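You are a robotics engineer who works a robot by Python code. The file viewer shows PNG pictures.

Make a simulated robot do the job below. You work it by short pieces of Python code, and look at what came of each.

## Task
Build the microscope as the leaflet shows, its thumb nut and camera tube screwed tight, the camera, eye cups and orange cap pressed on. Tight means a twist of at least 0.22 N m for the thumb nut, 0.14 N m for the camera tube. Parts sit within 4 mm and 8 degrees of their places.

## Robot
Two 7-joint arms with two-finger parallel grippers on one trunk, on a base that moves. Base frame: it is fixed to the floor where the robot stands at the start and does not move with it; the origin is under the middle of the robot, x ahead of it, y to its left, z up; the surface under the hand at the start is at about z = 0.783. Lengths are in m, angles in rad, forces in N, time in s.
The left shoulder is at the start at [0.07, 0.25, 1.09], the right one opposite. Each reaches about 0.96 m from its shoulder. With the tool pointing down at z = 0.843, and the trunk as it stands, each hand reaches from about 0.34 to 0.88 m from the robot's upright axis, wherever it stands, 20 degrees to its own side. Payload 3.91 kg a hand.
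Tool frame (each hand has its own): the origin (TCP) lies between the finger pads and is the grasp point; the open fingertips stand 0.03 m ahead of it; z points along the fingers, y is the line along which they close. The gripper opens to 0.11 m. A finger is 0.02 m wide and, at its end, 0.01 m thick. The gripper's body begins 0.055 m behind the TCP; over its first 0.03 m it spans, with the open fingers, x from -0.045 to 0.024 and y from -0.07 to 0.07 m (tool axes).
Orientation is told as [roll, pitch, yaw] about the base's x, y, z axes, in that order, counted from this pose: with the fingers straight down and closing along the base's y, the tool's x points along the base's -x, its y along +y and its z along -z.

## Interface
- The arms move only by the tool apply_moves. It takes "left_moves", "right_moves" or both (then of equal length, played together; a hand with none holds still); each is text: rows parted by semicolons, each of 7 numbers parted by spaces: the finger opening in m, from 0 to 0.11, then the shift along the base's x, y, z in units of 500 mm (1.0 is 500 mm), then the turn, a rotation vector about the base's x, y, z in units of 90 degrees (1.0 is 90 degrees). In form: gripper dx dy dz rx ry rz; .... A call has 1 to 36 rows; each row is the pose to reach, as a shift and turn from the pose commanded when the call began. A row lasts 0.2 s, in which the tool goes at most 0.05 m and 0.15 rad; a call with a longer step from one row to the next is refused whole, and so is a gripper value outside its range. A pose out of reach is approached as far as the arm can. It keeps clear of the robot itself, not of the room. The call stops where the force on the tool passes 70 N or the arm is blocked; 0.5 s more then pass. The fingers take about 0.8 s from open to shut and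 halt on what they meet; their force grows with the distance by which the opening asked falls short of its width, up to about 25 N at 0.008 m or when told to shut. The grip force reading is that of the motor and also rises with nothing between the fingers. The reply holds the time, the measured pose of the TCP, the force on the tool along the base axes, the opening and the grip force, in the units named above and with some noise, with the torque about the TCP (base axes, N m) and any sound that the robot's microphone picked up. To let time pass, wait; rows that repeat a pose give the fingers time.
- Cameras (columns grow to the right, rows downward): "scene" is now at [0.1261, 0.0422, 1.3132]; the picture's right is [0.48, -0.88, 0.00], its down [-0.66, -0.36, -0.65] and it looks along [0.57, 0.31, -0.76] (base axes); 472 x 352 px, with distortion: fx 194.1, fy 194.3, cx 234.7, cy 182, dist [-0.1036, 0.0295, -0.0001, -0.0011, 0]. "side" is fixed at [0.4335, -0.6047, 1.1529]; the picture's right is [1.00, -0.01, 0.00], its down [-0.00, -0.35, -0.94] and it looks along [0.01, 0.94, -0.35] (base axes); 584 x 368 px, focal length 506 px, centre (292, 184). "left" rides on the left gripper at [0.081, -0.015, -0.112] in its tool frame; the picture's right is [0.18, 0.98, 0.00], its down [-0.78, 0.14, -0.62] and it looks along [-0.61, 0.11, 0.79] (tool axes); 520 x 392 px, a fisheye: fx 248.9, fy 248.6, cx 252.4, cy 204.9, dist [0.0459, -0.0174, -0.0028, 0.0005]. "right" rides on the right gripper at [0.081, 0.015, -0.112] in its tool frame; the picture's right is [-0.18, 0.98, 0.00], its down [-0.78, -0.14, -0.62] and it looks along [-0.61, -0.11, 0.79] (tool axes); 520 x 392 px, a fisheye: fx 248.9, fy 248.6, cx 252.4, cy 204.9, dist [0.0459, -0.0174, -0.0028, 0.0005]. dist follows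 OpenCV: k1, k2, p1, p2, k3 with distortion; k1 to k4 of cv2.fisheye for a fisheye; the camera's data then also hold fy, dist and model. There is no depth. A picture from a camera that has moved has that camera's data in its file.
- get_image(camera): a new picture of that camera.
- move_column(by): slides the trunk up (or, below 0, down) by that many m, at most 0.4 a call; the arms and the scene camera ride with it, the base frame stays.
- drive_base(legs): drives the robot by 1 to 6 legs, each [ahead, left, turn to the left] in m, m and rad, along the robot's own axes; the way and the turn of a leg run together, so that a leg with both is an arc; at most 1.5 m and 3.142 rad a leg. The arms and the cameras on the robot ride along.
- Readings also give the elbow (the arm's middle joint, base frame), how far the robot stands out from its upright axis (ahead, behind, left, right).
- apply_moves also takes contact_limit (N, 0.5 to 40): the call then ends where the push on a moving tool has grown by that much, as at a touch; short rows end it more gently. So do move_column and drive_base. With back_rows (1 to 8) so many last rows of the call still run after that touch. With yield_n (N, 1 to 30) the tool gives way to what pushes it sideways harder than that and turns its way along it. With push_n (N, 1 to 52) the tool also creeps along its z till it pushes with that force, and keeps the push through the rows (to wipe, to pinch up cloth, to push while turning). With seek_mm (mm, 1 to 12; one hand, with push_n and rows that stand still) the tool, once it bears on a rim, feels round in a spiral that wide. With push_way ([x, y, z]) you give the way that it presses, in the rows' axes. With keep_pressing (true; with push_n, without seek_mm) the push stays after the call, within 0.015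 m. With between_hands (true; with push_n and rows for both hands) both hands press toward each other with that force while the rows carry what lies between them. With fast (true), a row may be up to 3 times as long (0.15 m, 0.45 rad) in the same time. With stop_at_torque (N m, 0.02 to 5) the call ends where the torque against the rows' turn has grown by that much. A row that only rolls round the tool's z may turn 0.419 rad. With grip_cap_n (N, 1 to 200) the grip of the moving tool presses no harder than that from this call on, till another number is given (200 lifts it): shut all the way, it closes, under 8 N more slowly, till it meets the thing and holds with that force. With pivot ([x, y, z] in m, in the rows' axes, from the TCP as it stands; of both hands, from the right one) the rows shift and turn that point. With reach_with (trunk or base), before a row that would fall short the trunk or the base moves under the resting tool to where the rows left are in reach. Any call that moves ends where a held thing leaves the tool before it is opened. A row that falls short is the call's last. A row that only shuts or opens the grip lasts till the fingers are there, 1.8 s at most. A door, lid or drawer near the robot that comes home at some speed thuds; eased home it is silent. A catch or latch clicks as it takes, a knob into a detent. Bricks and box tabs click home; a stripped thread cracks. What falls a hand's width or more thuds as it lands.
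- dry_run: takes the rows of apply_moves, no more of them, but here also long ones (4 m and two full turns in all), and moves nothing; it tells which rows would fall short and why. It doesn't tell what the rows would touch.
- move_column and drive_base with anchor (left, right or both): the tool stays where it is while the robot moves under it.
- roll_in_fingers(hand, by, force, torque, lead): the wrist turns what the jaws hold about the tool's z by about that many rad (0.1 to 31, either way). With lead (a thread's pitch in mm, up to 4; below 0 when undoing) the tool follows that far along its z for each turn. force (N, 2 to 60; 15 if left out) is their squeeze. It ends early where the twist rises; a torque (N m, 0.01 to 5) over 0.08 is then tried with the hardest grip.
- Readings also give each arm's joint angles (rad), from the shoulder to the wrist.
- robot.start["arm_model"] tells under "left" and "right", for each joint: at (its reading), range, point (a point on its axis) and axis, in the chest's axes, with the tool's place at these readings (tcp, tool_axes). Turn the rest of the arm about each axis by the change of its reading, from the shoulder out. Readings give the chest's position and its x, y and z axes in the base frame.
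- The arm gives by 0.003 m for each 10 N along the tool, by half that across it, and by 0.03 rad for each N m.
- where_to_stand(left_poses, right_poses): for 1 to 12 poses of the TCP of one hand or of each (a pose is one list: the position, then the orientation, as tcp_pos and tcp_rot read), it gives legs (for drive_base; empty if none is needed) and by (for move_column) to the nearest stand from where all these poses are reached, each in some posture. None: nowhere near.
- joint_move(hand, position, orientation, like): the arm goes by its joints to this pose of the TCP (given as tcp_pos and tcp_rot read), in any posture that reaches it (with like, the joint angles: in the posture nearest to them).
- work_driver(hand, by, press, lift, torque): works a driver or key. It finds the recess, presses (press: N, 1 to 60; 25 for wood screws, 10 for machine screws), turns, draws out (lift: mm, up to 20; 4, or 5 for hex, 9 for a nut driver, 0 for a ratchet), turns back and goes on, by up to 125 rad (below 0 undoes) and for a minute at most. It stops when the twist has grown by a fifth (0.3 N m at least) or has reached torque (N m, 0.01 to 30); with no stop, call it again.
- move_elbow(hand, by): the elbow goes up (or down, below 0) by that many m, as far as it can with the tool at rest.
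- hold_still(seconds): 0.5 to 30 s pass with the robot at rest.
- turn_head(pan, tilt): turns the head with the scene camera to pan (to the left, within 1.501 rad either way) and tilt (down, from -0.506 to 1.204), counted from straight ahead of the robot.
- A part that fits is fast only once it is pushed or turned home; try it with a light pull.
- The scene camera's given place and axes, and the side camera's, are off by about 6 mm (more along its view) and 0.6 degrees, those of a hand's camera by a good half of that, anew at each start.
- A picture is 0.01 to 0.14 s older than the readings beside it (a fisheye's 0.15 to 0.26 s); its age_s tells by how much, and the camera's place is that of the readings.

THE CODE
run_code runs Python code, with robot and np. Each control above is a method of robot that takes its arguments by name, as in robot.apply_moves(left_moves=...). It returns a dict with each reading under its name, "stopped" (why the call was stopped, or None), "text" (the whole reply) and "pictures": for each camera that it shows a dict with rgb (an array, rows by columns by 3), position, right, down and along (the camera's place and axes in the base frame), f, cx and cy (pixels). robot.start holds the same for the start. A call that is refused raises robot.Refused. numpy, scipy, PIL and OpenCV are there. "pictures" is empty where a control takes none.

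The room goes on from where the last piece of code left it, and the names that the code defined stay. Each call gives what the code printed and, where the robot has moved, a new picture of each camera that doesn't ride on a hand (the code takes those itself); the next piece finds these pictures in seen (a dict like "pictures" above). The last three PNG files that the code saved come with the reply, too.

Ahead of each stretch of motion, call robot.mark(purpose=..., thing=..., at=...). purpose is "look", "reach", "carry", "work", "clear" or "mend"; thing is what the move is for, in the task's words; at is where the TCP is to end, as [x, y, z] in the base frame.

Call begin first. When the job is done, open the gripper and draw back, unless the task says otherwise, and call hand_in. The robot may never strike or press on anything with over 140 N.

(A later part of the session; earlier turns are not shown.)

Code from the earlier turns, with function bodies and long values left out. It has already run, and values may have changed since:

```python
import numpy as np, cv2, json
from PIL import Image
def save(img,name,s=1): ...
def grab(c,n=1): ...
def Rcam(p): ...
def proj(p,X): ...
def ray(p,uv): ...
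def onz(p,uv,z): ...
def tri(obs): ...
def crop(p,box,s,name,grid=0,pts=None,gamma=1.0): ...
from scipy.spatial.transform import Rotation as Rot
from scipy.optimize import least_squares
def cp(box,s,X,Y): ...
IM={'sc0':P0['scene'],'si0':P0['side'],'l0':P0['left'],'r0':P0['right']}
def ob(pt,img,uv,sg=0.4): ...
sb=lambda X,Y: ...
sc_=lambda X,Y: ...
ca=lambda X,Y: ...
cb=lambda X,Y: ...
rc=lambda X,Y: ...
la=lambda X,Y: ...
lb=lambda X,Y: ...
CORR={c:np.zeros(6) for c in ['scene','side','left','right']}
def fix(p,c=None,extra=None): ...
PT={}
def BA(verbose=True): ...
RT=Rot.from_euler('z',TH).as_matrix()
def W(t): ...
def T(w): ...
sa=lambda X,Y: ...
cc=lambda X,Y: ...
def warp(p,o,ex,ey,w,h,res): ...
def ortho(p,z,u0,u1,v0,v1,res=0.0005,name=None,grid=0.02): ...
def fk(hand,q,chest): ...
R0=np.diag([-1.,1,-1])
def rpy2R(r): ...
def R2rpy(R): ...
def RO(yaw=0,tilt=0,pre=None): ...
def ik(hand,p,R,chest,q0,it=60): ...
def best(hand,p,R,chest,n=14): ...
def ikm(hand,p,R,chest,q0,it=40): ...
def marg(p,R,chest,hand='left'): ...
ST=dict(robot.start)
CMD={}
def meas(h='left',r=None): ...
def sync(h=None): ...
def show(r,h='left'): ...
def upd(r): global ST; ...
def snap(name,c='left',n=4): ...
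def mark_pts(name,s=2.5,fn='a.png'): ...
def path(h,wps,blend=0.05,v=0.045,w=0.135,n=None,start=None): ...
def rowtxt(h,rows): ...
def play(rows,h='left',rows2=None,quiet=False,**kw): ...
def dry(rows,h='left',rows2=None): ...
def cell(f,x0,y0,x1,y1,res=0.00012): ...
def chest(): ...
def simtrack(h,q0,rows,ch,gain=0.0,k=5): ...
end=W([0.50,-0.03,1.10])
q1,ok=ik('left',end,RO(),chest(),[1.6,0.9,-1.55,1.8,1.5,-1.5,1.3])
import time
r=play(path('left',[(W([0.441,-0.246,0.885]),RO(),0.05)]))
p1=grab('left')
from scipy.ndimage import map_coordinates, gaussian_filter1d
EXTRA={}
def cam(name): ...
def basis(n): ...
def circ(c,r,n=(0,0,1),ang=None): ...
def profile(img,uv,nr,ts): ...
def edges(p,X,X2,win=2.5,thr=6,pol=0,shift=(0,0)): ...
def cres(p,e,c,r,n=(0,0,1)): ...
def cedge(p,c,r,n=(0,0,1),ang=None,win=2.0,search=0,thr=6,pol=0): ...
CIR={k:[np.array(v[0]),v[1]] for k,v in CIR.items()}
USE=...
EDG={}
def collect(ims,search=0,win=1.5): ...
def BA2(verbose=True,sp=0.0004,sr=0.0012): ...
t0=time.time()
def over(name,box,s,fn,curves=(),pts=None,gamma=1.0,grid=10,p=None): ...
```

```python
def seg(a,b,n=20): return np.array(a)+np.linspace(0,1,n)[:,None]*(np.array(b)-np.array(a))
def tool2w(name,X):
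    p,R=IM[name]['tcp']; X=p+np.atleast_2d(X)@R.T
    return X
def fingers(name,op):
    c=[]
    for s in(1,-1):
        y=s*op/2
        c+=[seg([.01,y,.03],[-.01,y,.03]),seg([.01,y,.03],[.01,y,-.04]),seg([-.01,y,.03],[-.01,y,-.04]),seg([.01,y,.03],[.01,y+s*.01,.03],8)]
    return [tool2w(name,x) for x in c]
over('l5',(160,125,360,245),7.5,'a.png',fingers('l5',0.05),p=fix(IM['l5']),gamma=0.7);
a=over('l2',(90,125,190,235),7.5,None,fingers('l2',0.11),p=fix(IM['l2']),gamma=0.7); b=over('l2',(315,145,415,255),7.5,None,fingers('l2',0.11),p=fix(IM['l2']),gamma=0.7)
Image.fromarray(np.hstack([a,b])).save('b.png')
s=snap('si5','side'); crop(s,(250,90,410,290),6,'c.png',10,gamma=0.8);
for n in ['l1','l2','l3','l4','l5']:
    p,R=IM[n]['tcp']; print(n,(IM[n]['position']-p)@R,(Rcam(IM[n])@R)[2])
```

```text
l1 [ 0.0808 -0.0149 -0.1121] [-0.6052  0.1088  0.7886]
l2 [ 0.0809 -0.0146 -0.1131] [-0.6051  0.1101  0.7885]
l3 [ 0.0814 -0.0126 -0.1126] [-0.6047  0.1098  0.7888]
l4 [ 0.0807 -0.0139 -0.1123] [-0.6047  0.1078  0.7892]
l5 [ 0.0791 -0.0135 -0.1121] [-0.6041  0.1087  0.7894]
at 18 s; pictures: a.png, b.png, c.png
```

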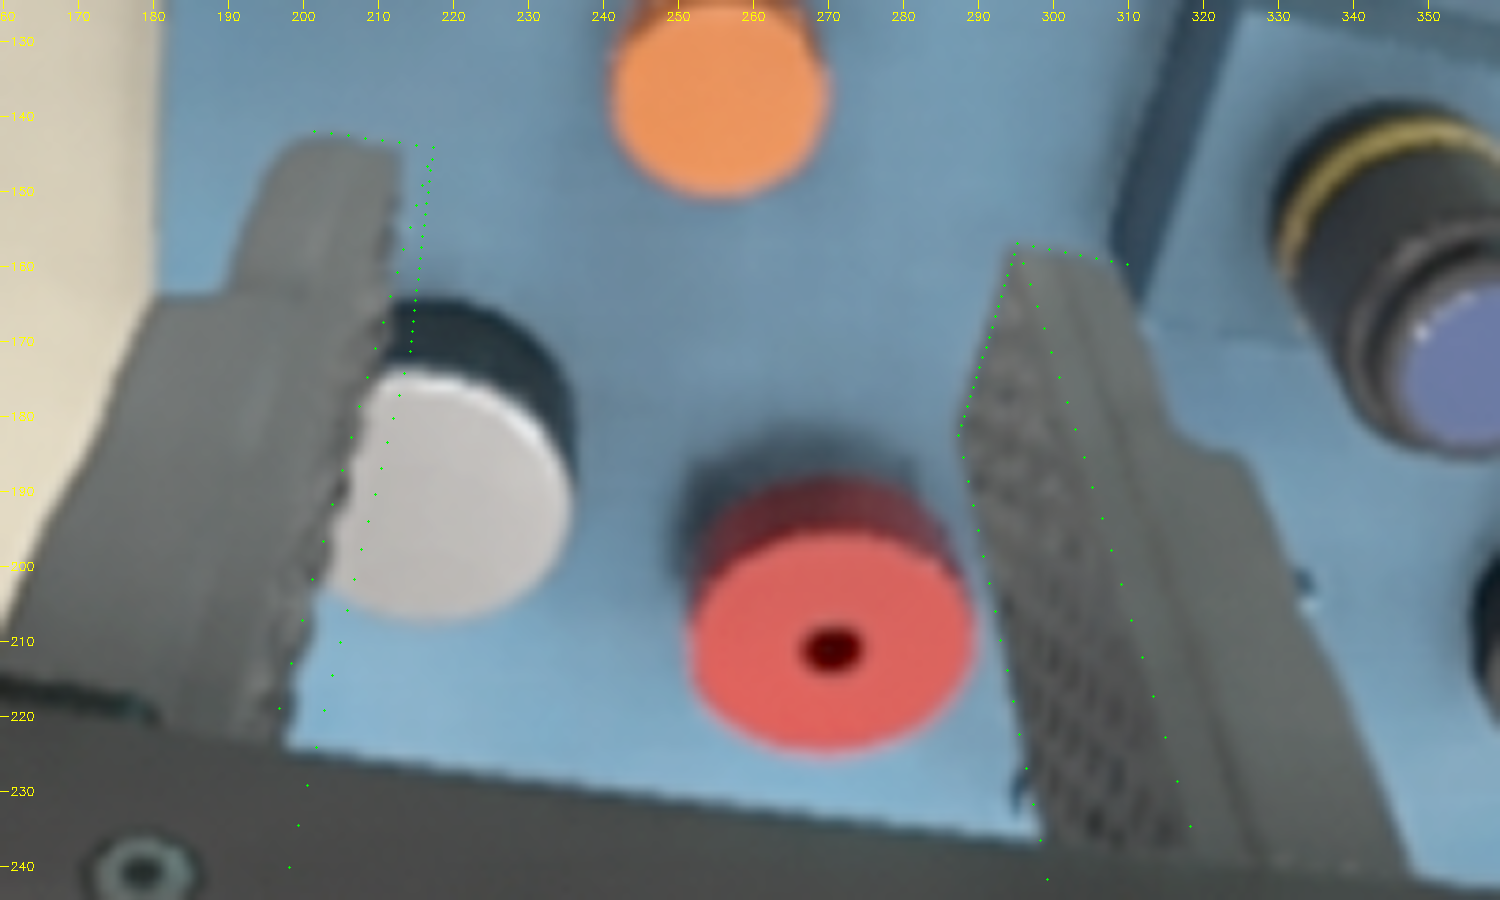

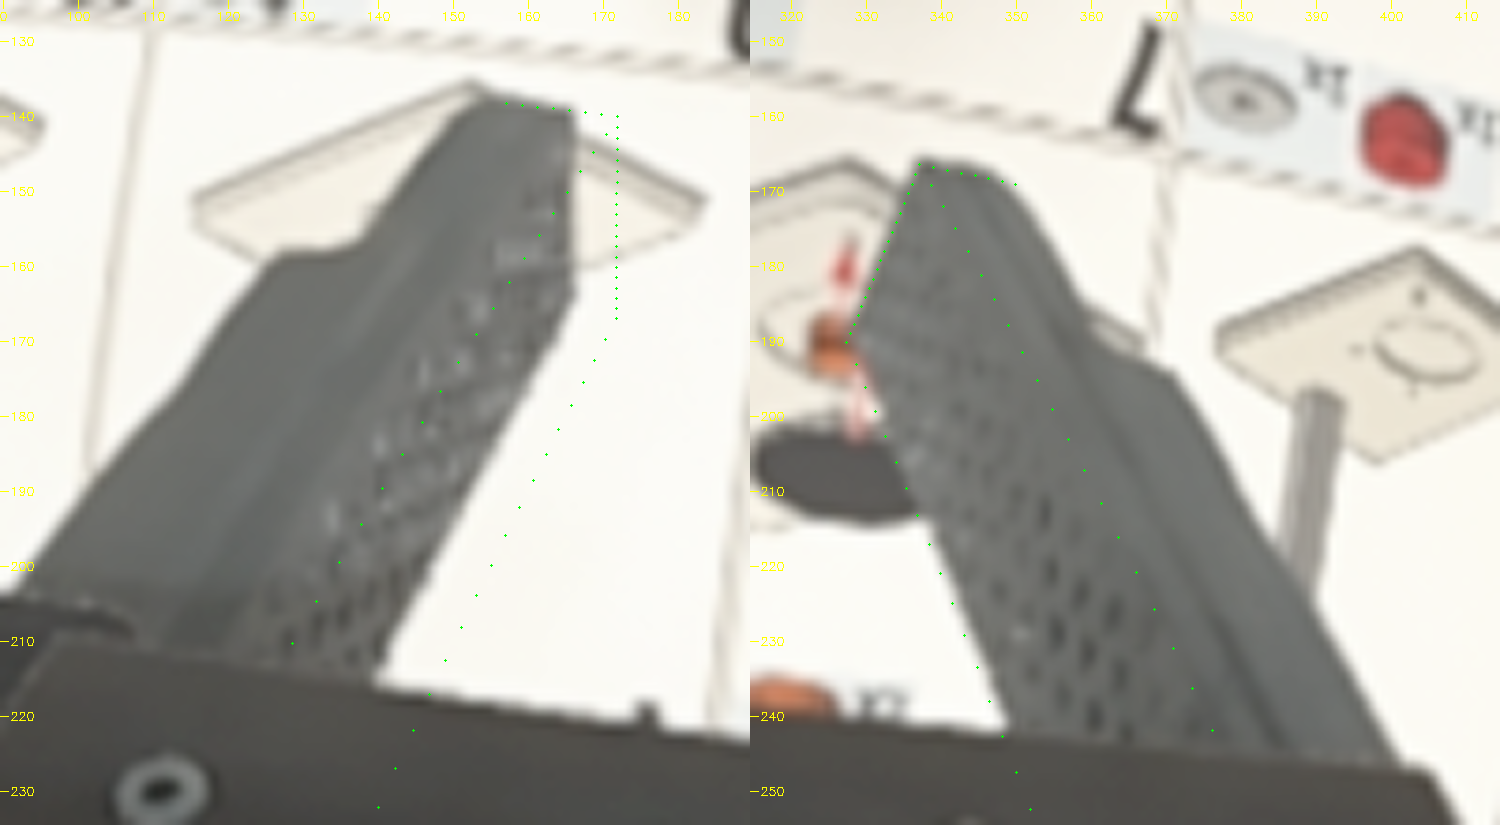

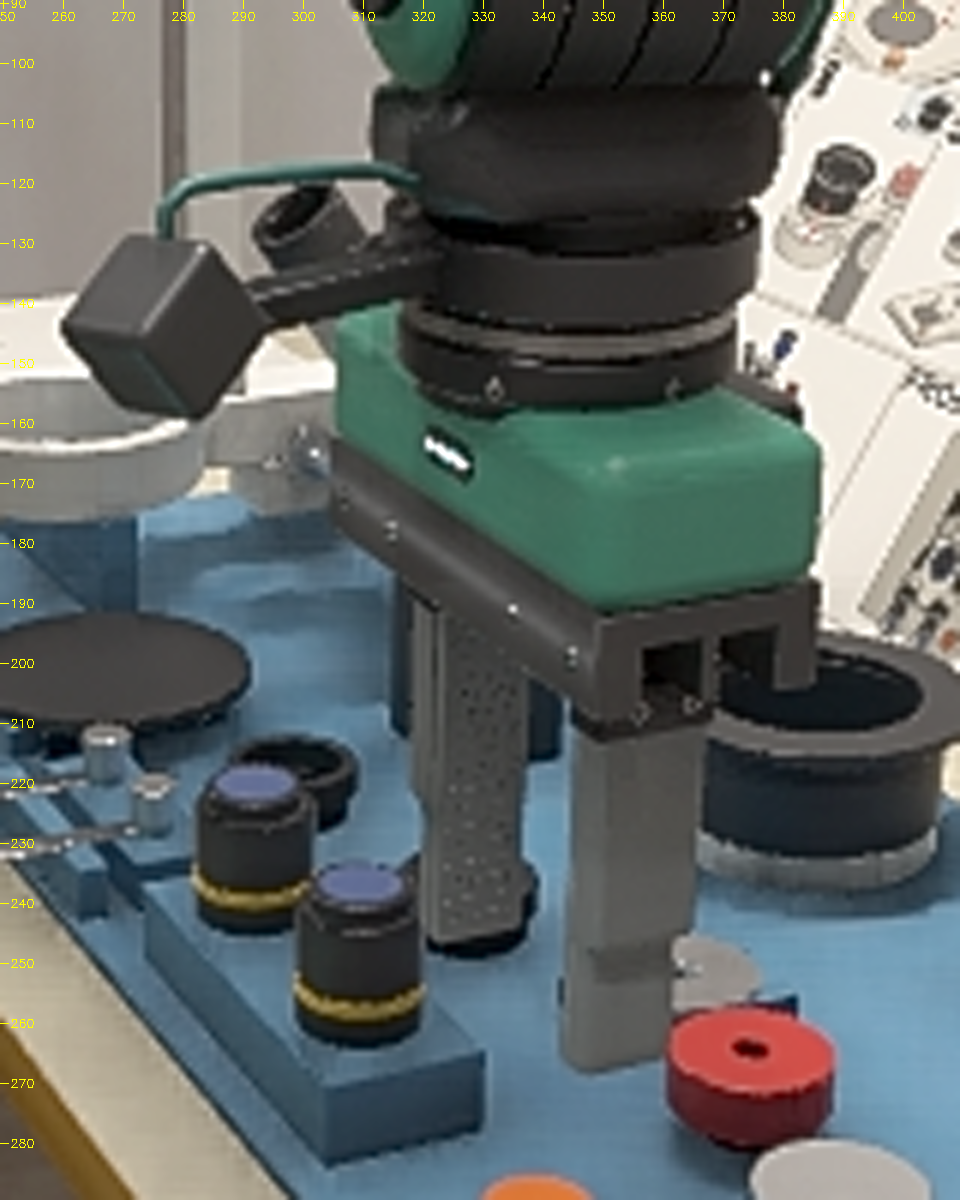

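```python
CT=np.array([0.081,-0.0150,-0.112]); 
al=np.array([-0.6055,0.1090,0.7884]); al/=np.linalg.norm(al); rt=np.array([al[1],-al[0],0]); rt/=np.linalg.norm(rt); MT=np.array([rt,np.cross(al,rt),al])
def tcp_of(p):
    R=Rcam(p); U,_,Vt=np.linalg.svd(R); R=(U@Vt).T@MT
    return np.array(p['position'])-R@CT,R
for n in ['l0','l1','l2','l3','l4','l5']:
    IM[n]['tcp']=tcp_of(IM[n]); p,R=IM[n]['tcp']; print(n,T(p),np.round(Rot.from_matrix(RT.T@R@R0.T).as_euler('xyz',degrees=True),2))
def snap(name,c='left',n=4):
    p=grab(c,n); p['t']=ST['time']
    if c=='left': p['tcp']=tcp_of(p)
    IM[name]=p; return p
def toolcam(c=None,img=None):
    p=dict(img or IM['l5']); p['position']=CT; p['right'],p['down'],p['along']=MT
    return fix(p,c)
FING=[([.0095,-.055,.03],(166.0,139.0)),([-.0095,-.055,.03],(166.3,163.7)),([.0095,.055,.03],(336.8,165.4)),([-.0095,.055,.03],(327.6,188.6)),
      ([.0095,-.025,.03],(213.0,143.5)),([.0095,.025,.03],(294.0,157.4)),([-.0095,.025,.03],(287.3,181.2))]
def fres(c): return (proj(toolcam(c),[f[0] for f in FING])-np.array([f[1] for f in FING])).ravel()
s=least_squares(lambda c:np.r_[fres(c)/0.5,c/[.003,.003,.005,.005,.005,.005]],np.zeros(6),x_scale=.001); print(s.x*1000,fres(s.x).round(1))
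def BA2(verbose=True,sp=0.0003,sr=0.001,its=4):
    ks=sorted({k for _,k in EDG}); ims=sorted({i for i,_ in EDG}); cams=list(CORR)
    x0=np.concatenate([np.concatenate([CORR[c] for c in cams])]+[EXTRA.get(i,np.zeros(6)) for i in ims]+[np.r_[CIR[k][0],CIR[k][1]] for k in ks])
    sig={'scene':[.004,.004,.008,.007,.007,.007],'side':[.004,.004,.008,.007,.007,.007],'left':[.0025,.0025,.005,.005,.005,.005],'right':[.0025,.0025,.005,.005,.005,.005]}
    o1=24; o2=24+6*len(ims); keys=list(EDG)
    def blk(x,key):
        im,k=key; ci=6*cams.index(IM[im]['name']); ii=o1+6*ims.index(im); ki=o2+4*ks.index(k)
        p=fix(IM[im],x[ci:ci+6],x[ii:ii+6])
        return cres(p,EDG[key],x[ki:ki+3],x[ki+3],NRM.get(k,(0,0,1))),list(range(ci,ci+6))+list(range(ii,ii+6))+list(range(ki,ki+4))
    pri=np.concatenate([np.concatenate([sig[c] for c in cams])]+[[sp]*3+[sr]*3 for i in ims]+[[.01,.01,.01,.01]]*len(ks))
    mu=np.concatenate([np.zeros(o2),x0[o2:]]); x=x0.copy()
    for it in range(its):
        H=np.diag(1/pri**2); g=(x-mu)/pri**2
        c=x[12:18]; r=fres(c); J=np.stack([(fres(c+1e-5*e)-r)/1e-5 for e in np.eye(6)],1)
        H[12:18,12:18]+=J.T@J/0.8**2; g[12:18]+=J.T@r/0.8**2
        for key in keys:
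            r,idx=blk(x,key); J=np.zeros((len(r),16))
            for j,i in enumerate(idx):
                y=x.copy(); y[i]+=1e-5; J[:,j]=(blk(y,key)[0]-r)/1e-5
            w=1/(1+(r/0.4)**2)/0.3**2*min(1,8/len(r))
            H[np.ix_(idx,idx)]+=J.T@(J*w[:,None]); g[idx]+=J.T@(w*r)
        x-=np.linalg.solve(H,g)
    sd=np.sqrt(np.diag(np.linalg.inv(H)))
    for i,c in enumerate(cams): CORR[c]=x[6*i:6*i+6]
    for i,c in enumerate(ims): EXTRA[c]=x[o1+6*i:o1+6*i+6]
    for i,k in enumerate(ks): CIR[k]=[x[o2+4*i:o2+4*i+3],x[o2+4*i+3]]
    if verbose:
        for i,c in enumerate(cams): print(c,(CORR[c]*1000).round(1),'+-',(sd[6*i:6*i+6]*1000).round(1))
        print('fing',fres(CORR['left']).round(1))
        for c in ims: print(c,(EXTRA[c]*1000).round(1),end='; ')
        print()
        for i,k in enumerate(ks):
            if verbose is True or k in verbose: print(k.ljust(7),T(CIR[k][0]),'r %.4f'%CIR[k][1],(sd[o2+4*i:o2+4*i+3]*1000).round(1),[(im,round(float(np.median(np.abs(blk(x,(im,kk))[0]))),2)) for im,kk in keys if kk==k])
NRM={}
BA2()
```

```text
l0 [0.6103 0.3727 1.0917] [ -0.16   0.1  -22.84]
l1 [0.5342 0.3052 1.2617] [ -0.1    0.15 -22.95]
l2 [0.7511 0.1511 1.0167] [  0.06 -25.06  -0.01]
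l3 [0.5577 0.1614 1.1233] [ 0.05 -5.33 -0.2 ]
l4 [ 0.5001 -0.0301  1.1005] [-0.3   0.05  0.01]
l5 [ 0.4418 -0.2458  0.8859] [0.23 0.21 0.07]
[ 1.0048  3.2152  6.8552 -3.474  -1.3007  1.716 ] [ 0.1 -1.1 -0.1  0.8  0.4 -0.2  0.   0.1  0.8  0.5 -0.2 -0.6 -1.   0.6]
scene [-0.3 -1.3 -0.8 -0.  -6.  -3.9] +- [1.8 2.3 1.  3.6 2.7 1.6]
side [ 4.4  2.6  6.4 -1.6  5.1  1.3] +- [1.3 1.5 1.5 1.9 1.8 2.3]
left [ 0.6  3.1  6.1 -4.4  0.1  2.7] +- [0.3 0.3 0.7 1.6 1.1 0.9]
right [ 4.2 -2.4  5.   1.2  6.   1.1] +- [1.1 1.3 1.  2.7 2.  1.8]
fing [ 0.6 -0.8  0.4  1.   0.2 -0.2 -0.1 -0.   1.2  0.7 -0.2 -0.5 -1.   0.6]
l0 [ 0.   0.1 -0.1  0.9  0.  -0.2]; l1 [-0.4 -0.2  0.2 -1.6  1.6  0.1]; l3 [ 0.5 -0.2 -0.2 -1.1 -2.2 -0.4]; l4 [-0.1  0.3  0.1  2.   1.1  0.1]; l5 [-0.1 -0.1  0.2  0.2 -0.2 -0. ]; r0 [ 0.1  0.2 -0.1  0.7 -0.3  0.6]; r1 [-0.1 -0.1  0.1 -0.5  0.3 -0.5]; sc0 [0.  0.  0.  0.  0.  0.1]; si0 [ 0.   0.  -0.  -0.  -0.  -0.1]; 
cam     [ 0.617  -0.2686  0.8317] r 0.0187 [0.6 0.5 0.9] [('l1', 0.18), ('l3', 0.08), ('l4', 0.23), ('r0', 0.14), ('r1', 0.23), ('si0', 0.54), ('sc0', 0.2)]
cap     [ 0.4473 -0.2414  0.7991] r 0.0119 [0.5 0.4 0.8] [('l1', 0.08), ('l4', 0.07), ('l5', 0.12), ('r0', 0.06), ('r1', 0.09), ('si0', 0.1), ('sc0', 0.1)]
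epL     [ 0.4429 -0.1036  0.8403] r 0.0102 [0.5 0.4 0.7] [('l4', 0.22), ('l5', 0.64), ('r0', 0.09), ('si0', 0.25)]
epR     [ 0.4428 -0.1633  0.8403] r 0.0100 [0.5 0.4 0.7] [('l4', 0.13), ('l5', 0.47), ('r0', 0.32), ('si0', 0.31)]
holeL   [0.5574 0.4239 0.7969] r 0.0026 [0.7 0.5 1. ] [('l0', 0.09), ('l1', 0.23), ('l3', 0.06), ('l4', 0.2)]
holeR   [0.5578 0.3567 0.7959] r 0.0026 [0.7 0.4 0.9] [('l0', 0.12), ('l1', 0.06), ('l3', 0.09), ('l4', 0.12)]
knobA   [ 0.5041 -0.2682  0.8047] r 0.0187 [0.5 0.4 0.8] [('l3', 0.25), ('l4', 0.22), ('r0', 0.17), ('r1', 0.12), ('si0', 0.2)]
knobB   [ 0.6219 -0.1892  0.805 ] r 0.0187 [0.6 0.5 0.8] [('l3', 0.3), ('r0', 0.11), ('r1', 0.18), ('si0', 0.28)]
lightI  [ 0.6169 -0.0837  0.8282] r 0.0308 [0.6 0.5 0.8] [('l4', 0.17), ('r0', 0.21), ('r1', 0.19), ('si0', 0.16)]
lightO  [ 0.617  -0.0836  0.8277] r 0.0456 [0.6 0.4 0.8] [('l3', 0.16), ('l4', 0.17), ('r0', 0.18), ('r1', 0.2), ('si0', 0.12), ('sc0', 0.14)]
nut     [ 0.5174 -0.2134  0.806 ] r 0.0188 [0.5 0.4 0.8] [('l1', 0.2), ('l3', 0.13), ('l4', 0.1), ('l5', 0.14), ('r0', 0.19), ('r1', 0.13), ('si0', 0.27)]
nutH    [ 0.5175 -0.2134  0.8064] r 0.0039 [0.5 0.4 0.8] [('l4', 0.1), ('l5', 0.04), ('r0', 0.01)]
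plate   [0.4723 0.0768 0.7988] r 0.0447 [0.5 0.5 0.7] [('l0', 0.15), ('l1', 0.22), ('l4', 0.38), ('l5', 0.24), ('si0', 0.17), ('sc0', 0.27)]
recess  [0.5018 0.3906 0.7962] r 0.0462 [0.7 0.5 0.9] [('l0', 0.15), ('l1', 0.2), ('l3', 0.09), ('l4', 0.14), ('sc0', 0.12)]
ringI   [0.5021 0.191  0.8436] r 0.0380 [0.5 0.4 0.7] [('l0', 0.09), ('l1', 0.21), ('l3', 0.23), ('l4', 0.12), ('si0', 0.13), ('sc0', 0.07)]
ringO   [0.5022 0.1909 0.8435] r 0.0471 [0.5 0.4 0.7] [('l0', 0.09), ('l1', 0.24), ('l3', 0.15), ('l4', 0.14)]
washH   [ 0.5328 -0.1588  0.7957] r 0.0043 [0.7 0.5 1.8] [('l4', 0.1), ('r0', 0.1)]
washer  [ 0.5325 -0.1586  0.796 ] r 0.0197 [0.5 0.4 0.9] [('l0', 0.49), ('l1', 0.24), ('l3', 0.23), ('l4', 0.15), ('r0', 0.09), ('r1', 0.23), ('sc0', 0.17)]
at 18 s; pictures: none, as the robot has not moved
```

```python
def fitc(obs,c,r,n=(0,0,1),free='xyzr',win=1.5,it=2,thr=6,pol=0,verbose=True):
    """obs: list of (img name or cam dict, angles). Fits a circle; angles from basis (0 = +u for horizontal)."""
    c=np.array(c,float); a,b,n=basis(n); ax={'x':np.r_[a,0],'y':np.r_[b,0],'z':np.r_[n,0],'r':np.r_[0,0,0,1.]}
    B=np.array([ax[k] for k in free]); x=np.r_[c,r]
    ps=[(cam(o) if isinstance(o,str) else o,ang) for o,ang in obs]
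    for i in range(it):
        E=[cedge(p,x[:3],x[3],n,ang,win if i==0 else min(win,1.2),thr=thr,pol=pol) for p,ang in ps]
        def f(d):
            y=x+d@B*0.001
            return np.concatenate([cres(p,e,y[:3],y[3],n) for (p,_),e in zip(ps,E) if len(e)])
        s=least_squares(f,np.zeros(len(B)),loss='cauchy',f_scale=0.3,diff_step=None); x=x+s.x@B*0.001
    if verbose: print('fit',T(x[:3]),'r %.4f'%x[3],'n',[len(e) for e in E],'med %.2f'%np.median(np.abs(s.fun)))
    return x[:3],x[3]
print(T(basis((0,0,1))[0]),T(basis((0,0,1))[1]))
c,r=CIR['cap']
front=np.arange(125,236,8)
fitc([('l5',front)],c-[0,0,.013],.012,free='z')
fitc([('si0',np.arange(200,300,8))],c-[0,0,.013],.012,free='z')
a=over('si0',(320,275,360,315),18,None,[circ(c,.012),circ(c-[0,0,.014],.012)]); b=over('l5',(235,115,275,155),18,None,[circ(c,.012),circ(c-[0,0,.014],.012)])
Image.fromarray(np.hstack([a,b])).save('a.png')
pin=W([.4385,.3215,.796])
ims=[]
for n in ['l1','l3','l4','si0']:
    u,v=proj(cam(n),pin)[0].astype(int); ims.append(over(n,(u-10,v-12,u+10,v+8),18,None,[circ(pin,.003,ang=np.arange(0,360,30)),circ(pin+[0,0,.009],.003,ang=np.arange(0,360,30))],grid=0))
Image.fromarray(np.hstack(ims)).save('b.png')
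```

```text
[1. 0. 0.] [-0.  1.  0.]
fit [ 0.4473 -0.2414  0.7854] r 0.0120 n [14] med 0.11
fit [ 0.4473 -0.2414  0.7847] r 0.0120 n [13] med 0.19
at 18 s; pictures: a.png, b.png
```

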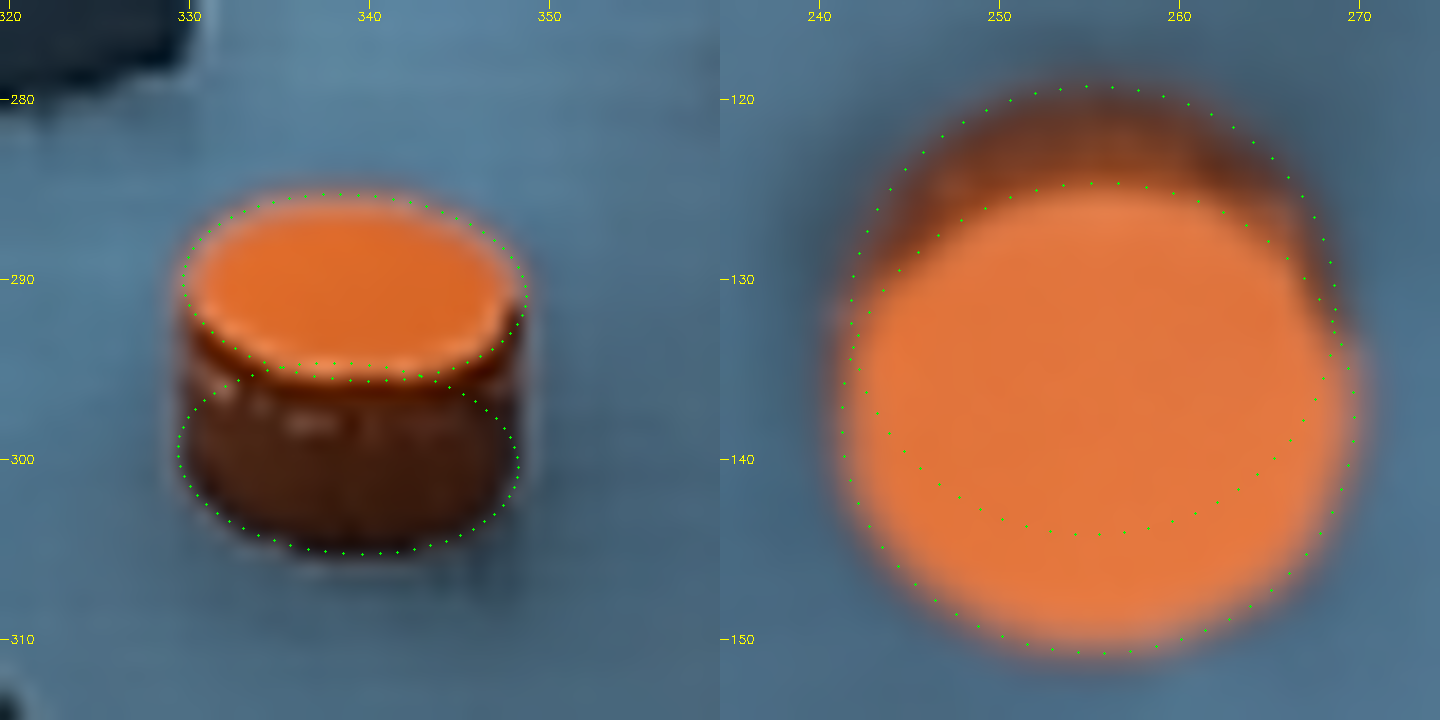

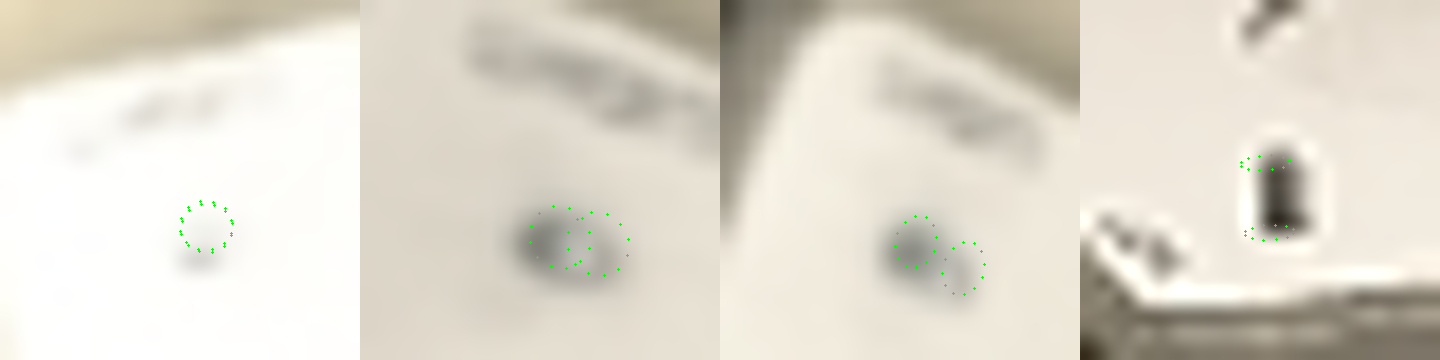

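```python
def now():
    return tcp_of(robot.get_image(camera='left')['pictures']['left'])
def rep(tp=None,tR=None):
    p,R=now(); s='now T %s rot %s'%(T(p),np.round(Rot.from_matrix(RT.T@R@R0.T).as_euler('xyz',degrees=True),2))
    s+=' | vs cmd mm %s deg %s'%(np.round(T(p-CMD['left'][0])*1000,1),np.round(T(Rot.from_matrix(R@CMD['left'][1].T).as_rotvec(degrees=True)),2))
    print(s); return p,R
def comp(p,R):
    """command that should give true pose (p,R), taking the present tracking error as lasting"""
    pn,Rn=now(); pc,Rc=CMD['left']
    return np.array(p)-(pn-pc),Rc@Rn.T@R
def grip_rows(rows,g): return rows+[(rows[-1][0],rows[-1][1],g)]
g=W([.4473,-.2414,.8182])
robot.mark(purpose='reach',thing='orange cap',at=g.tolist())
p,R=comp(g,RO())
rows=path('left',[(p+[0,0,.025],R,0.042),(p,R,0.042)],v=0.025,blend=0.02)
r=play(grip_rows(rows,0.012)); rep()
snap('l6')
over('l6',(180,110,340,230),8,'a.png',[circ(*CIR[k]) for k in ['cap','nut','nutH']]);
```

```text
t=20.5 stop: None | T [ 0.4451 -0.2384  0.8185] rot [-0.11  0.    0.02] F [-0.7  0.5 -0.1] M [-0.04 -0.01  0.02] open 0.0123 grip 0.1
   q [1.204, 0.379, -1.724, 1.571, 1.213, -1.29, 1.672] elbow [0.4568 0.1183 1.1162]
    left joints allow a turn about the tool's z of: [4.712, -1.396]
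   err mm [-1.3  3.2  1.2] deg [0.11 0.21 0.09]
now T [ 0.446  -0.2379  0.8172] rot [-0.15 -0.06  0.09] | vs cmd mm [-0.4  3.7 -0.1] deg [0.07 0.15 0.16]
at 21 s; pictures: scene, side, a.png
```

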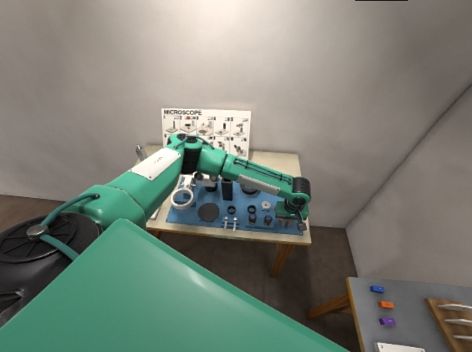

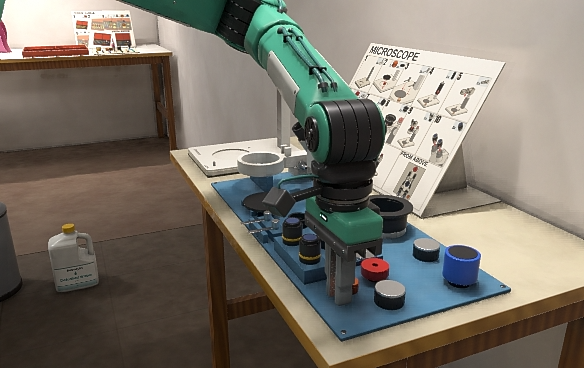

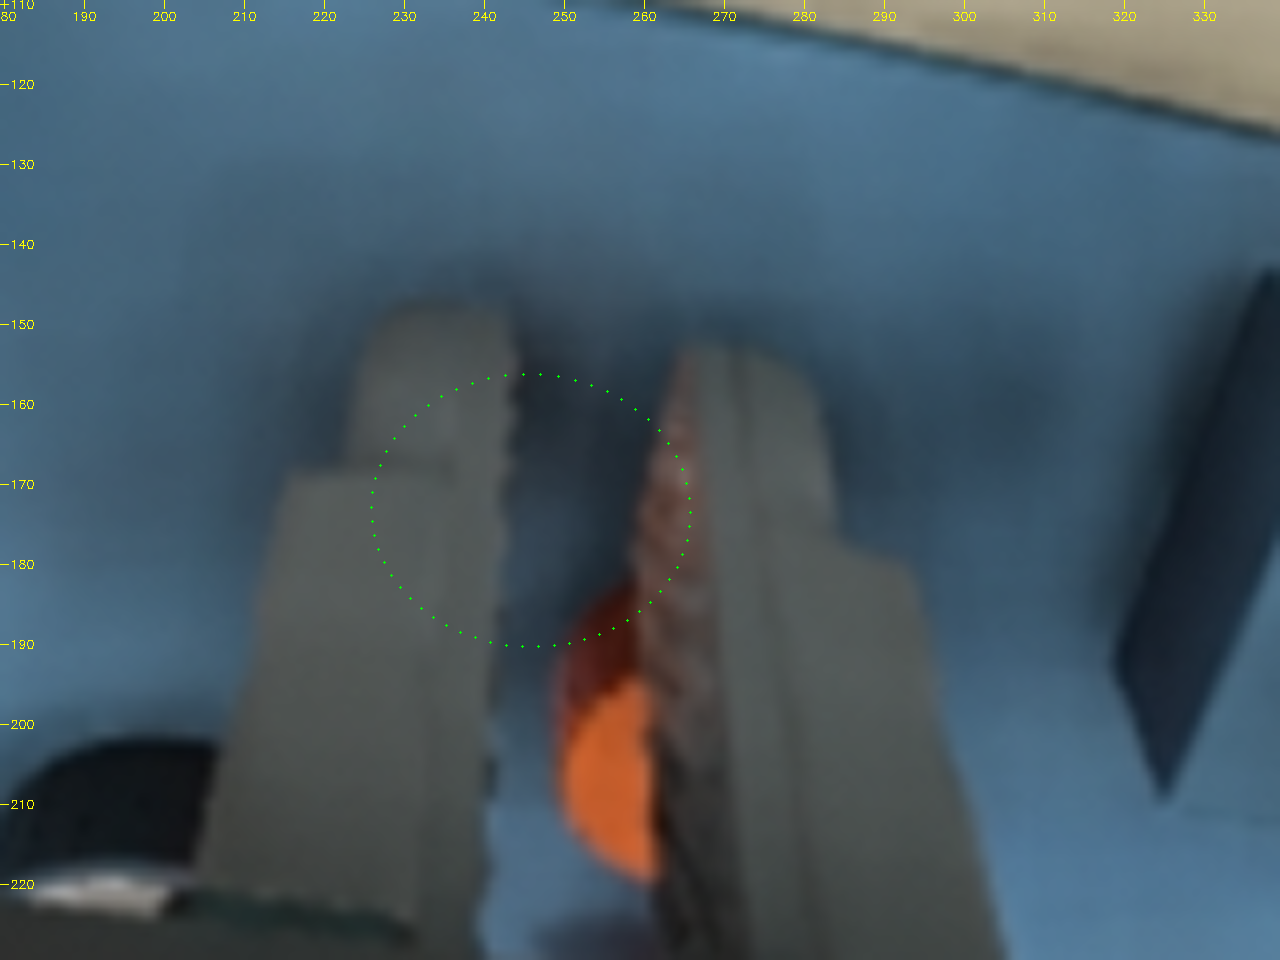

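```python
print(ST['text'])
snap('si6','side',8); snap('sc6','scene',8)
def fing_w(p,R,op):
    c=[]
    for s in(1,-1):
        y=s*op/2
        c+=[seg([.01,y,.03],[-.01,y,.03]),seg([.01,y,.03],[.01,y,-.04]),seg([-.01,y,.03],[-.01,y,-.04]),seg([.01,y,.03],[.01,y+s*.01,.03],8),seg([.01,y+s*.01,.03],[-.01,y+s*.01,.03],8)]
    return [p+x@R.T for x in c]
over('si6',(300,240,410,325),12,'a.png',fing_w(*IM['l6']['tcp'],0.0123)+[circ(*CIR['cap'])],gamma=0.8);
over('l6',(100,40,520,270),3.5,'b.png',[circ(*CIR[k]) for k in ['cap','nut','nutH','epL','epR','knobA']]+fing_w(*IM['l6']['tcp'],0.0123),gamma=0.7);
over('si5',(300,200,410,325),9,'c.png',fing_w(*IM['l5']['tcp'],0.05)+[circ(*CIR['cap'])],gamma=0.8);
```

```text
time: 20.5
left_tcp_pos: [0.5028, -0.0464, 0.8185]
left_tcp_rot: [-0.002, 0.0, 0.4]
left_force: [-0.8, 0.2, -0.1]
left_ft_torque: [-0.03, -0.02, 0.02]
left_opening: 0.0123
left_finger_force: 0.1
left_joint angles: [1.204, 0.379, -1.724, 1.571, 1.213, -1.29, 1.672]
left_elbow: [0.3748, 0.2867, 1.1162]
right_tcp_pos: [0.3985, -0.4526, 1.2184]
right_tcp_rot: [-0.001, -0.001, -0.4]
right_force: [0.1, 0.2, 0.1]
right_ft_torque: [-0.01, -0.01, 0.02]
right_opening: 0.11
right_finger_force: 0.0
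right_joint angles: [1.873, 1.258, -1.463, 2.114, -1.281, 1.857, -1.841]
right_elbow: [0.1595, -0.7163, 1.303]
left joints allow a turn about the tool's z of: [4.712, -1.396]
trunk travel left (down, up): [-0.693, 0.247]
robot x, y, heading: [-0.0487, -0.0943, -0.0]
stands out: [0.598, 0.29, 0.452, 0.701]
chest position: [-0.041, -0.0933, 1.256]
chest axes: [[1.0, -0.0001, -0.0036], [0.0001, 1.0, 0.0012], [0.0036, -0.0012, 1.0]]
head pan, tilt: [0.501, 0.855]
at 21 s; pictures: a.png, b.png, c.png
```

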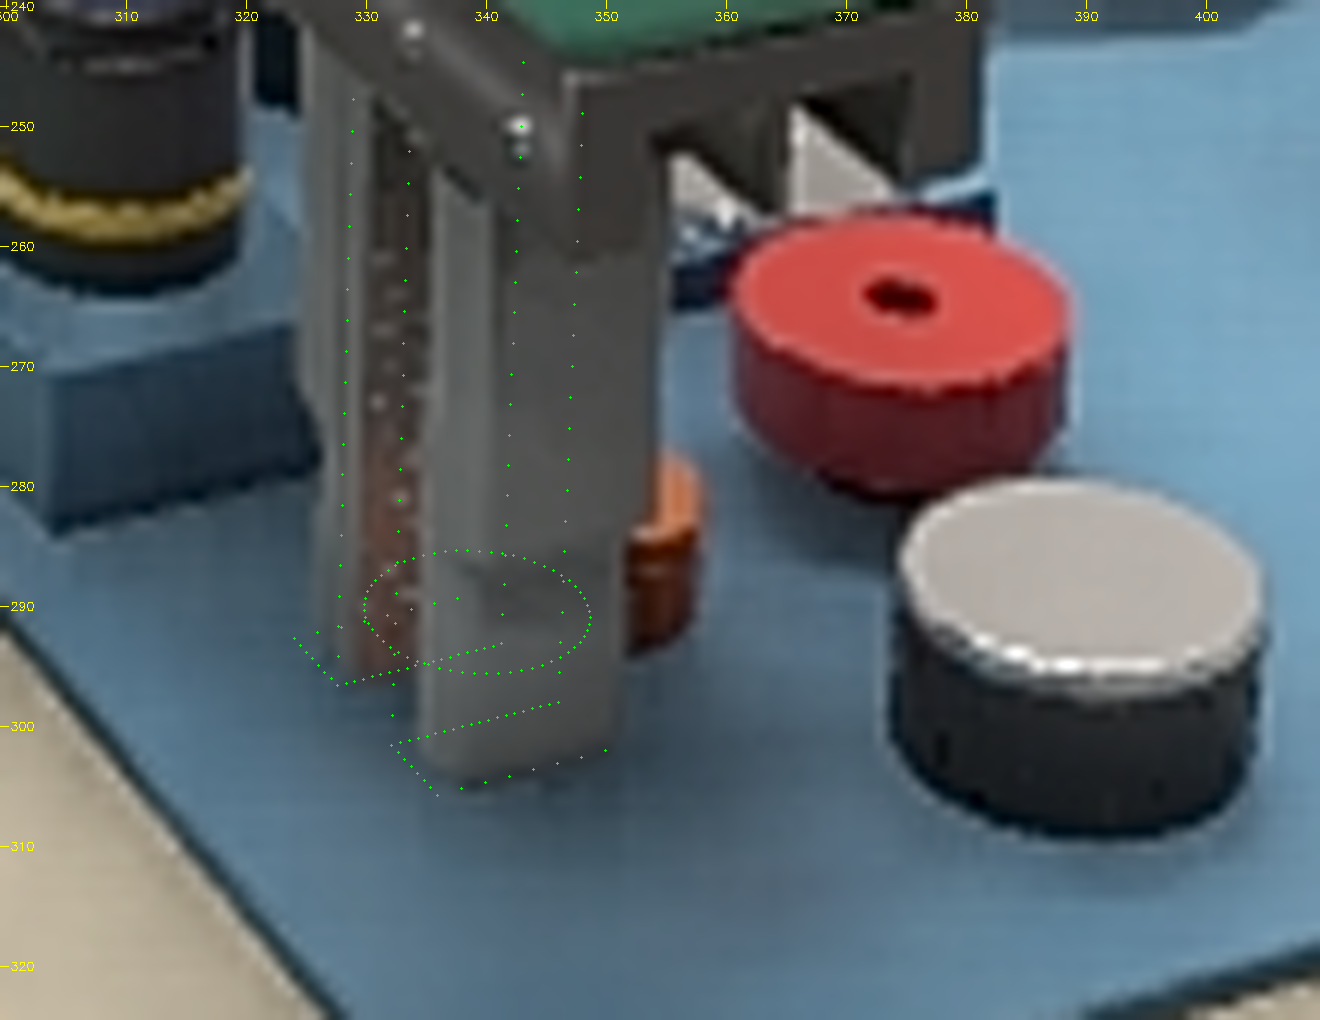

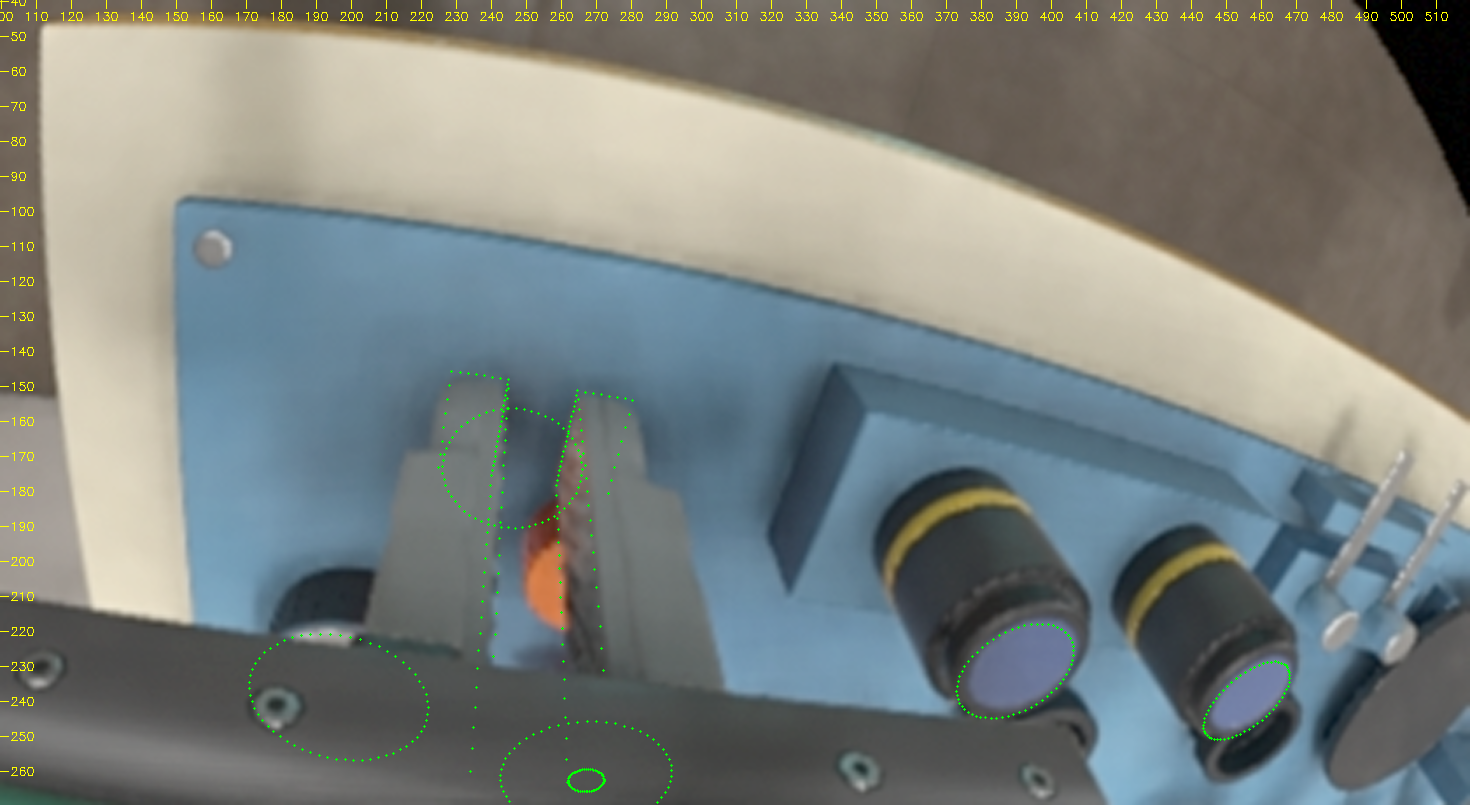

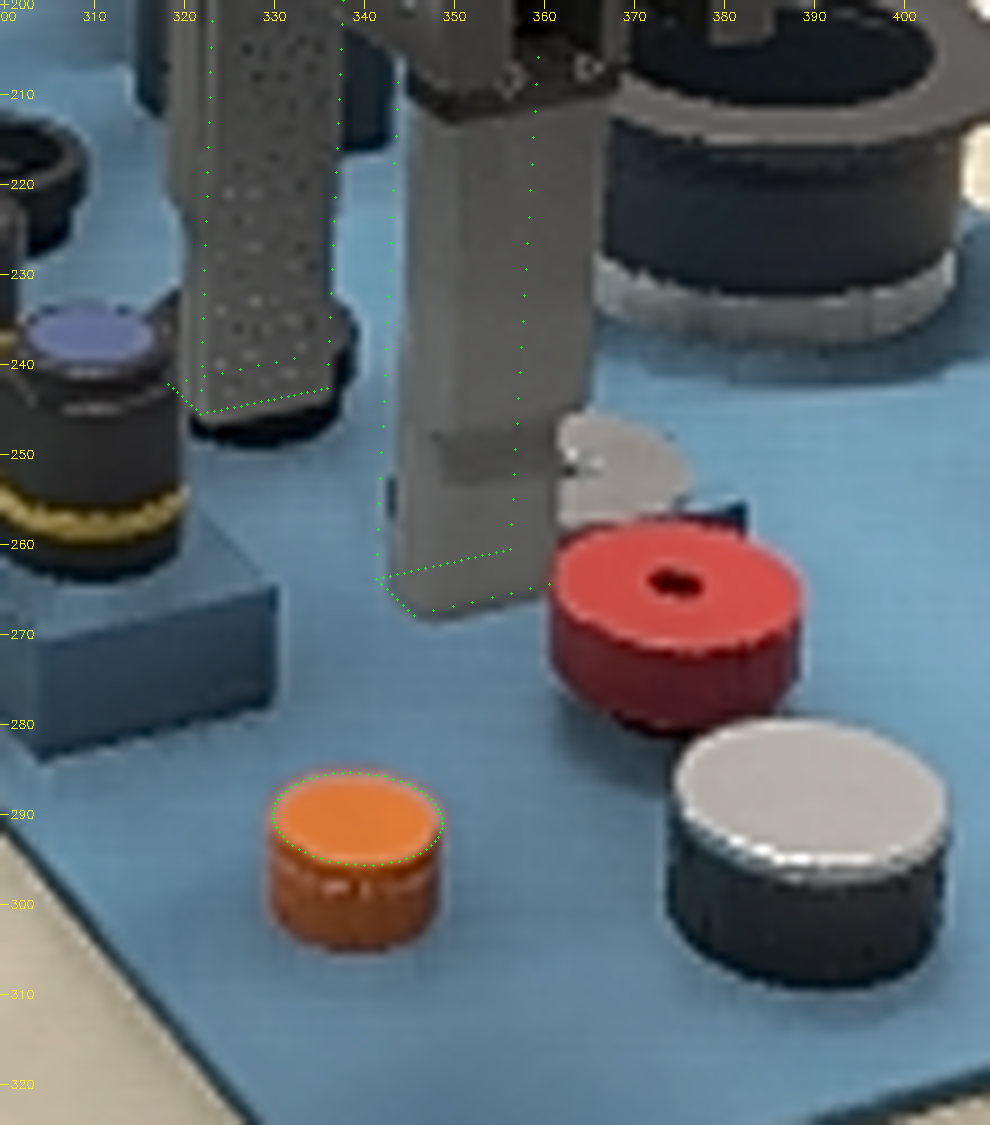

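```python
c=onz(cam('l6'),(267,207),0.7991)
c,_=fitc([('l6',np.arange(200,330,8)),],c,.012,free='xy',win=3,it=3)
print(T(c))
g=np.r_[c[:2],.8182]
robot.mark(purpose='mend',thing='orange cap',at=g.tolist())
pc,Rc=CMD['left']
rows=path('left',[(pc+W([-.001,0,.022]),RO(),0.02),(g+[0,0,.028],RO(),0.042)],v=0.02,blend=0.008)
r=play(rows); rep(); snap('l7')
c2,_=fitc([('l7',None)],c,.012,free='xy',win=3,it=3)
over('l7',(180,110,340,230),8,'a.png',[circ(c2,.012),circ(c2-[0,0,.014],.012)]);
```

```text
fit [ 0.4697 -0.2228  0.7991] r 0.0120 n [14] med 0.12
[ 0.4697 -0.2228  0.7991]
t=21.9 stop: None | T [ 0.4678 -0.2241  0.8447] rot [ 0.06 -0.06 -0.15] F [-0.1 -0.2 -0.7] M [0.   0.   0.01] open 0.0421 grip 0.0
   q [1.239, 0.431, -1.693, 1.597, 1.251, -1.323, 1.623] elbow [0.466  0.1359 1.1333]
    left joints allow a turn about the tool's z of: [4.538, -1.396]
   err mm [-1.9 -1.3 -1.5] deg [ 0.06 -0.06 -0.15]
now T [ 0.4681 -0.2223  0.8462] rot [ 0.04  0.05 -0.1 ] | vs cmd mm [-1.6  0.5  0. ] deg [ 0.04  0.05 -0.1 ]
fit [ 0.4707 -0.224   0.7991] r 0.0120 n [45] med 0.20
at 22 s; pictures: scene, side, a.png
```

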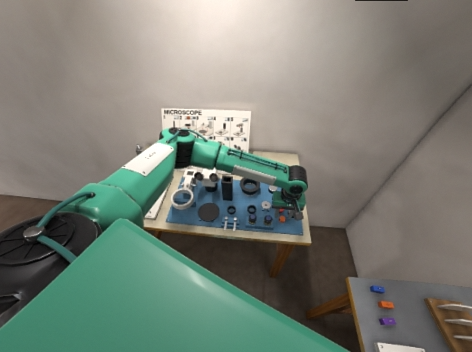

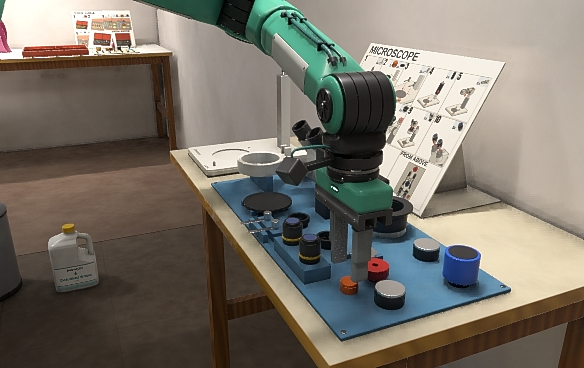

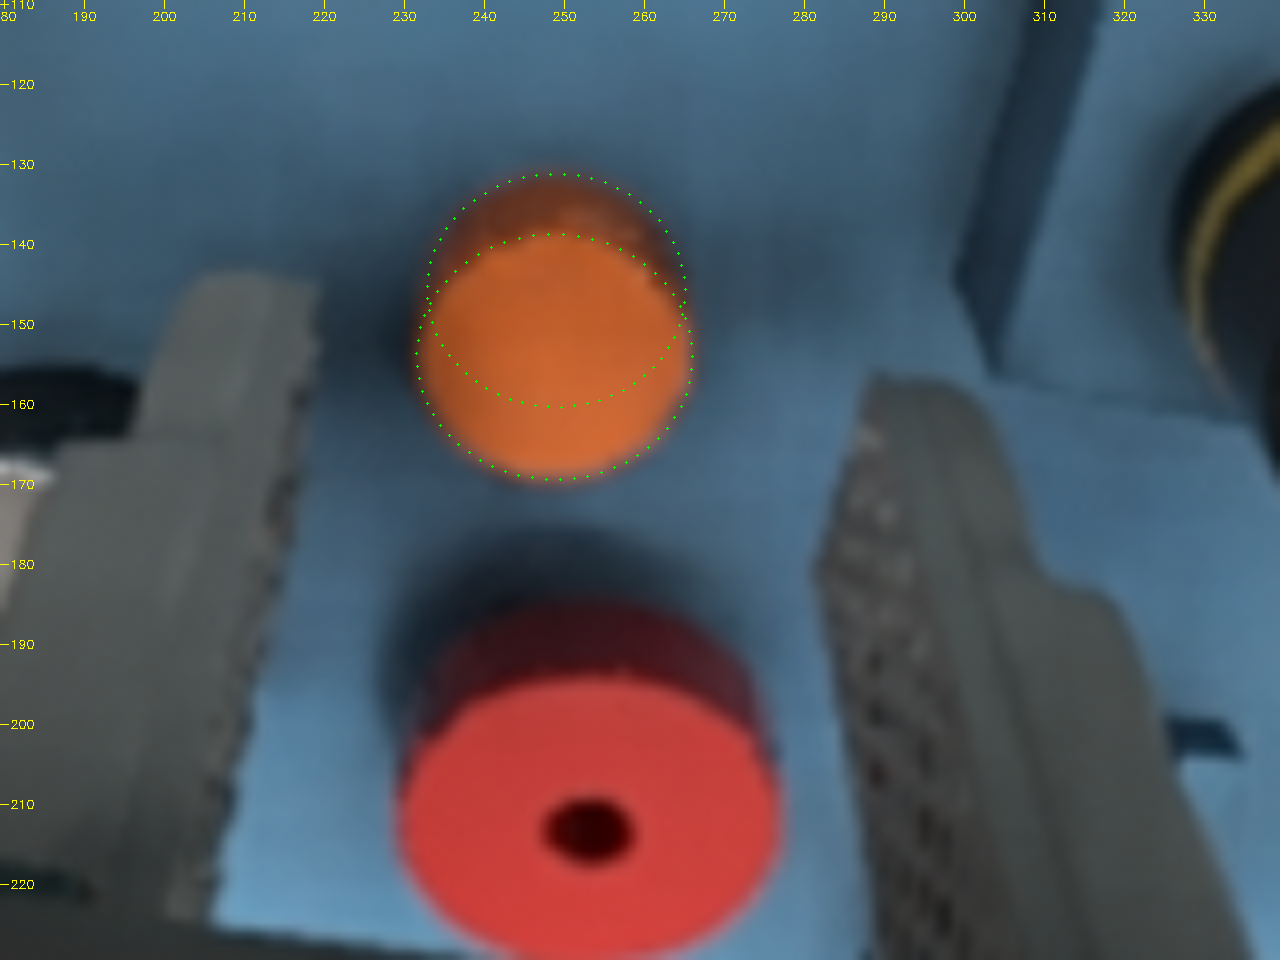

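```python
for im,ks in (('l5',['nutH','nut','epR','epL']),('l6',['epR','epL']),('l7',['nutH','nut','epR','epL'])):
    for k in ks:
        c,r=fitc([(im,None)],*CIR[k],free='xyr',win=3,it=3,verbose=False); print(im,k,np.round(T(c-CIR[k][0])*1000,2),round(r,4))
for n,q in (('l5',[1.29, 0.387, -1.674, 1.658, 1.29, -1.391, 1.71]),('l6',[1.204, 0.379, -1.724, 1.571, 1.213, -1.29, 1.672]),('l7',ST['left_joint angles'])):
    print(n,T(fk('left',q,np.array([-0.041,-0.0933,1.256]))[0]),T(IM[n]['tcp'][0]))
print(ST['chest position'])
```

```text
l5 nutH [-0.07  0.05  0.  ] 0.004
l5 nut [-0.05  0.06  0.  ] 0.0187
l5 epR [-0.22 -0.02  0.  ] 0.0096
l5 epL [-0.48  0.26  0.  ] 0.0095
l6 epR [-1.68  0.43  0.  ] 0.0093
l6 epL [-1.96 -0.51  0.  ] 0.0093
l7 nutH [-0.61  0.64  0.  ] 0.0042
l7 nut [-0.31  0.77  0.  ] 0.0187
l7 epR [-0.2   0.62  0.  ] 0.0094
l7 epL [-0.4   0.49  0.  ] 0.0094
l5 [ 0.4391 -0.2484  0.8894] [ 0.4418 -0.2458  0.8859]
l6 [ 0.4454 -0.2402  0.8216] [ 0.446  -0.2379  0.8172]
l7 [ 0.4667 -0.2252  0.8491] [ 0.4681 -0.2223  0.8462]
[-0.041, -0.0931, 1.2559]
at 22 s; pictures: none, as the robot has not moved
```

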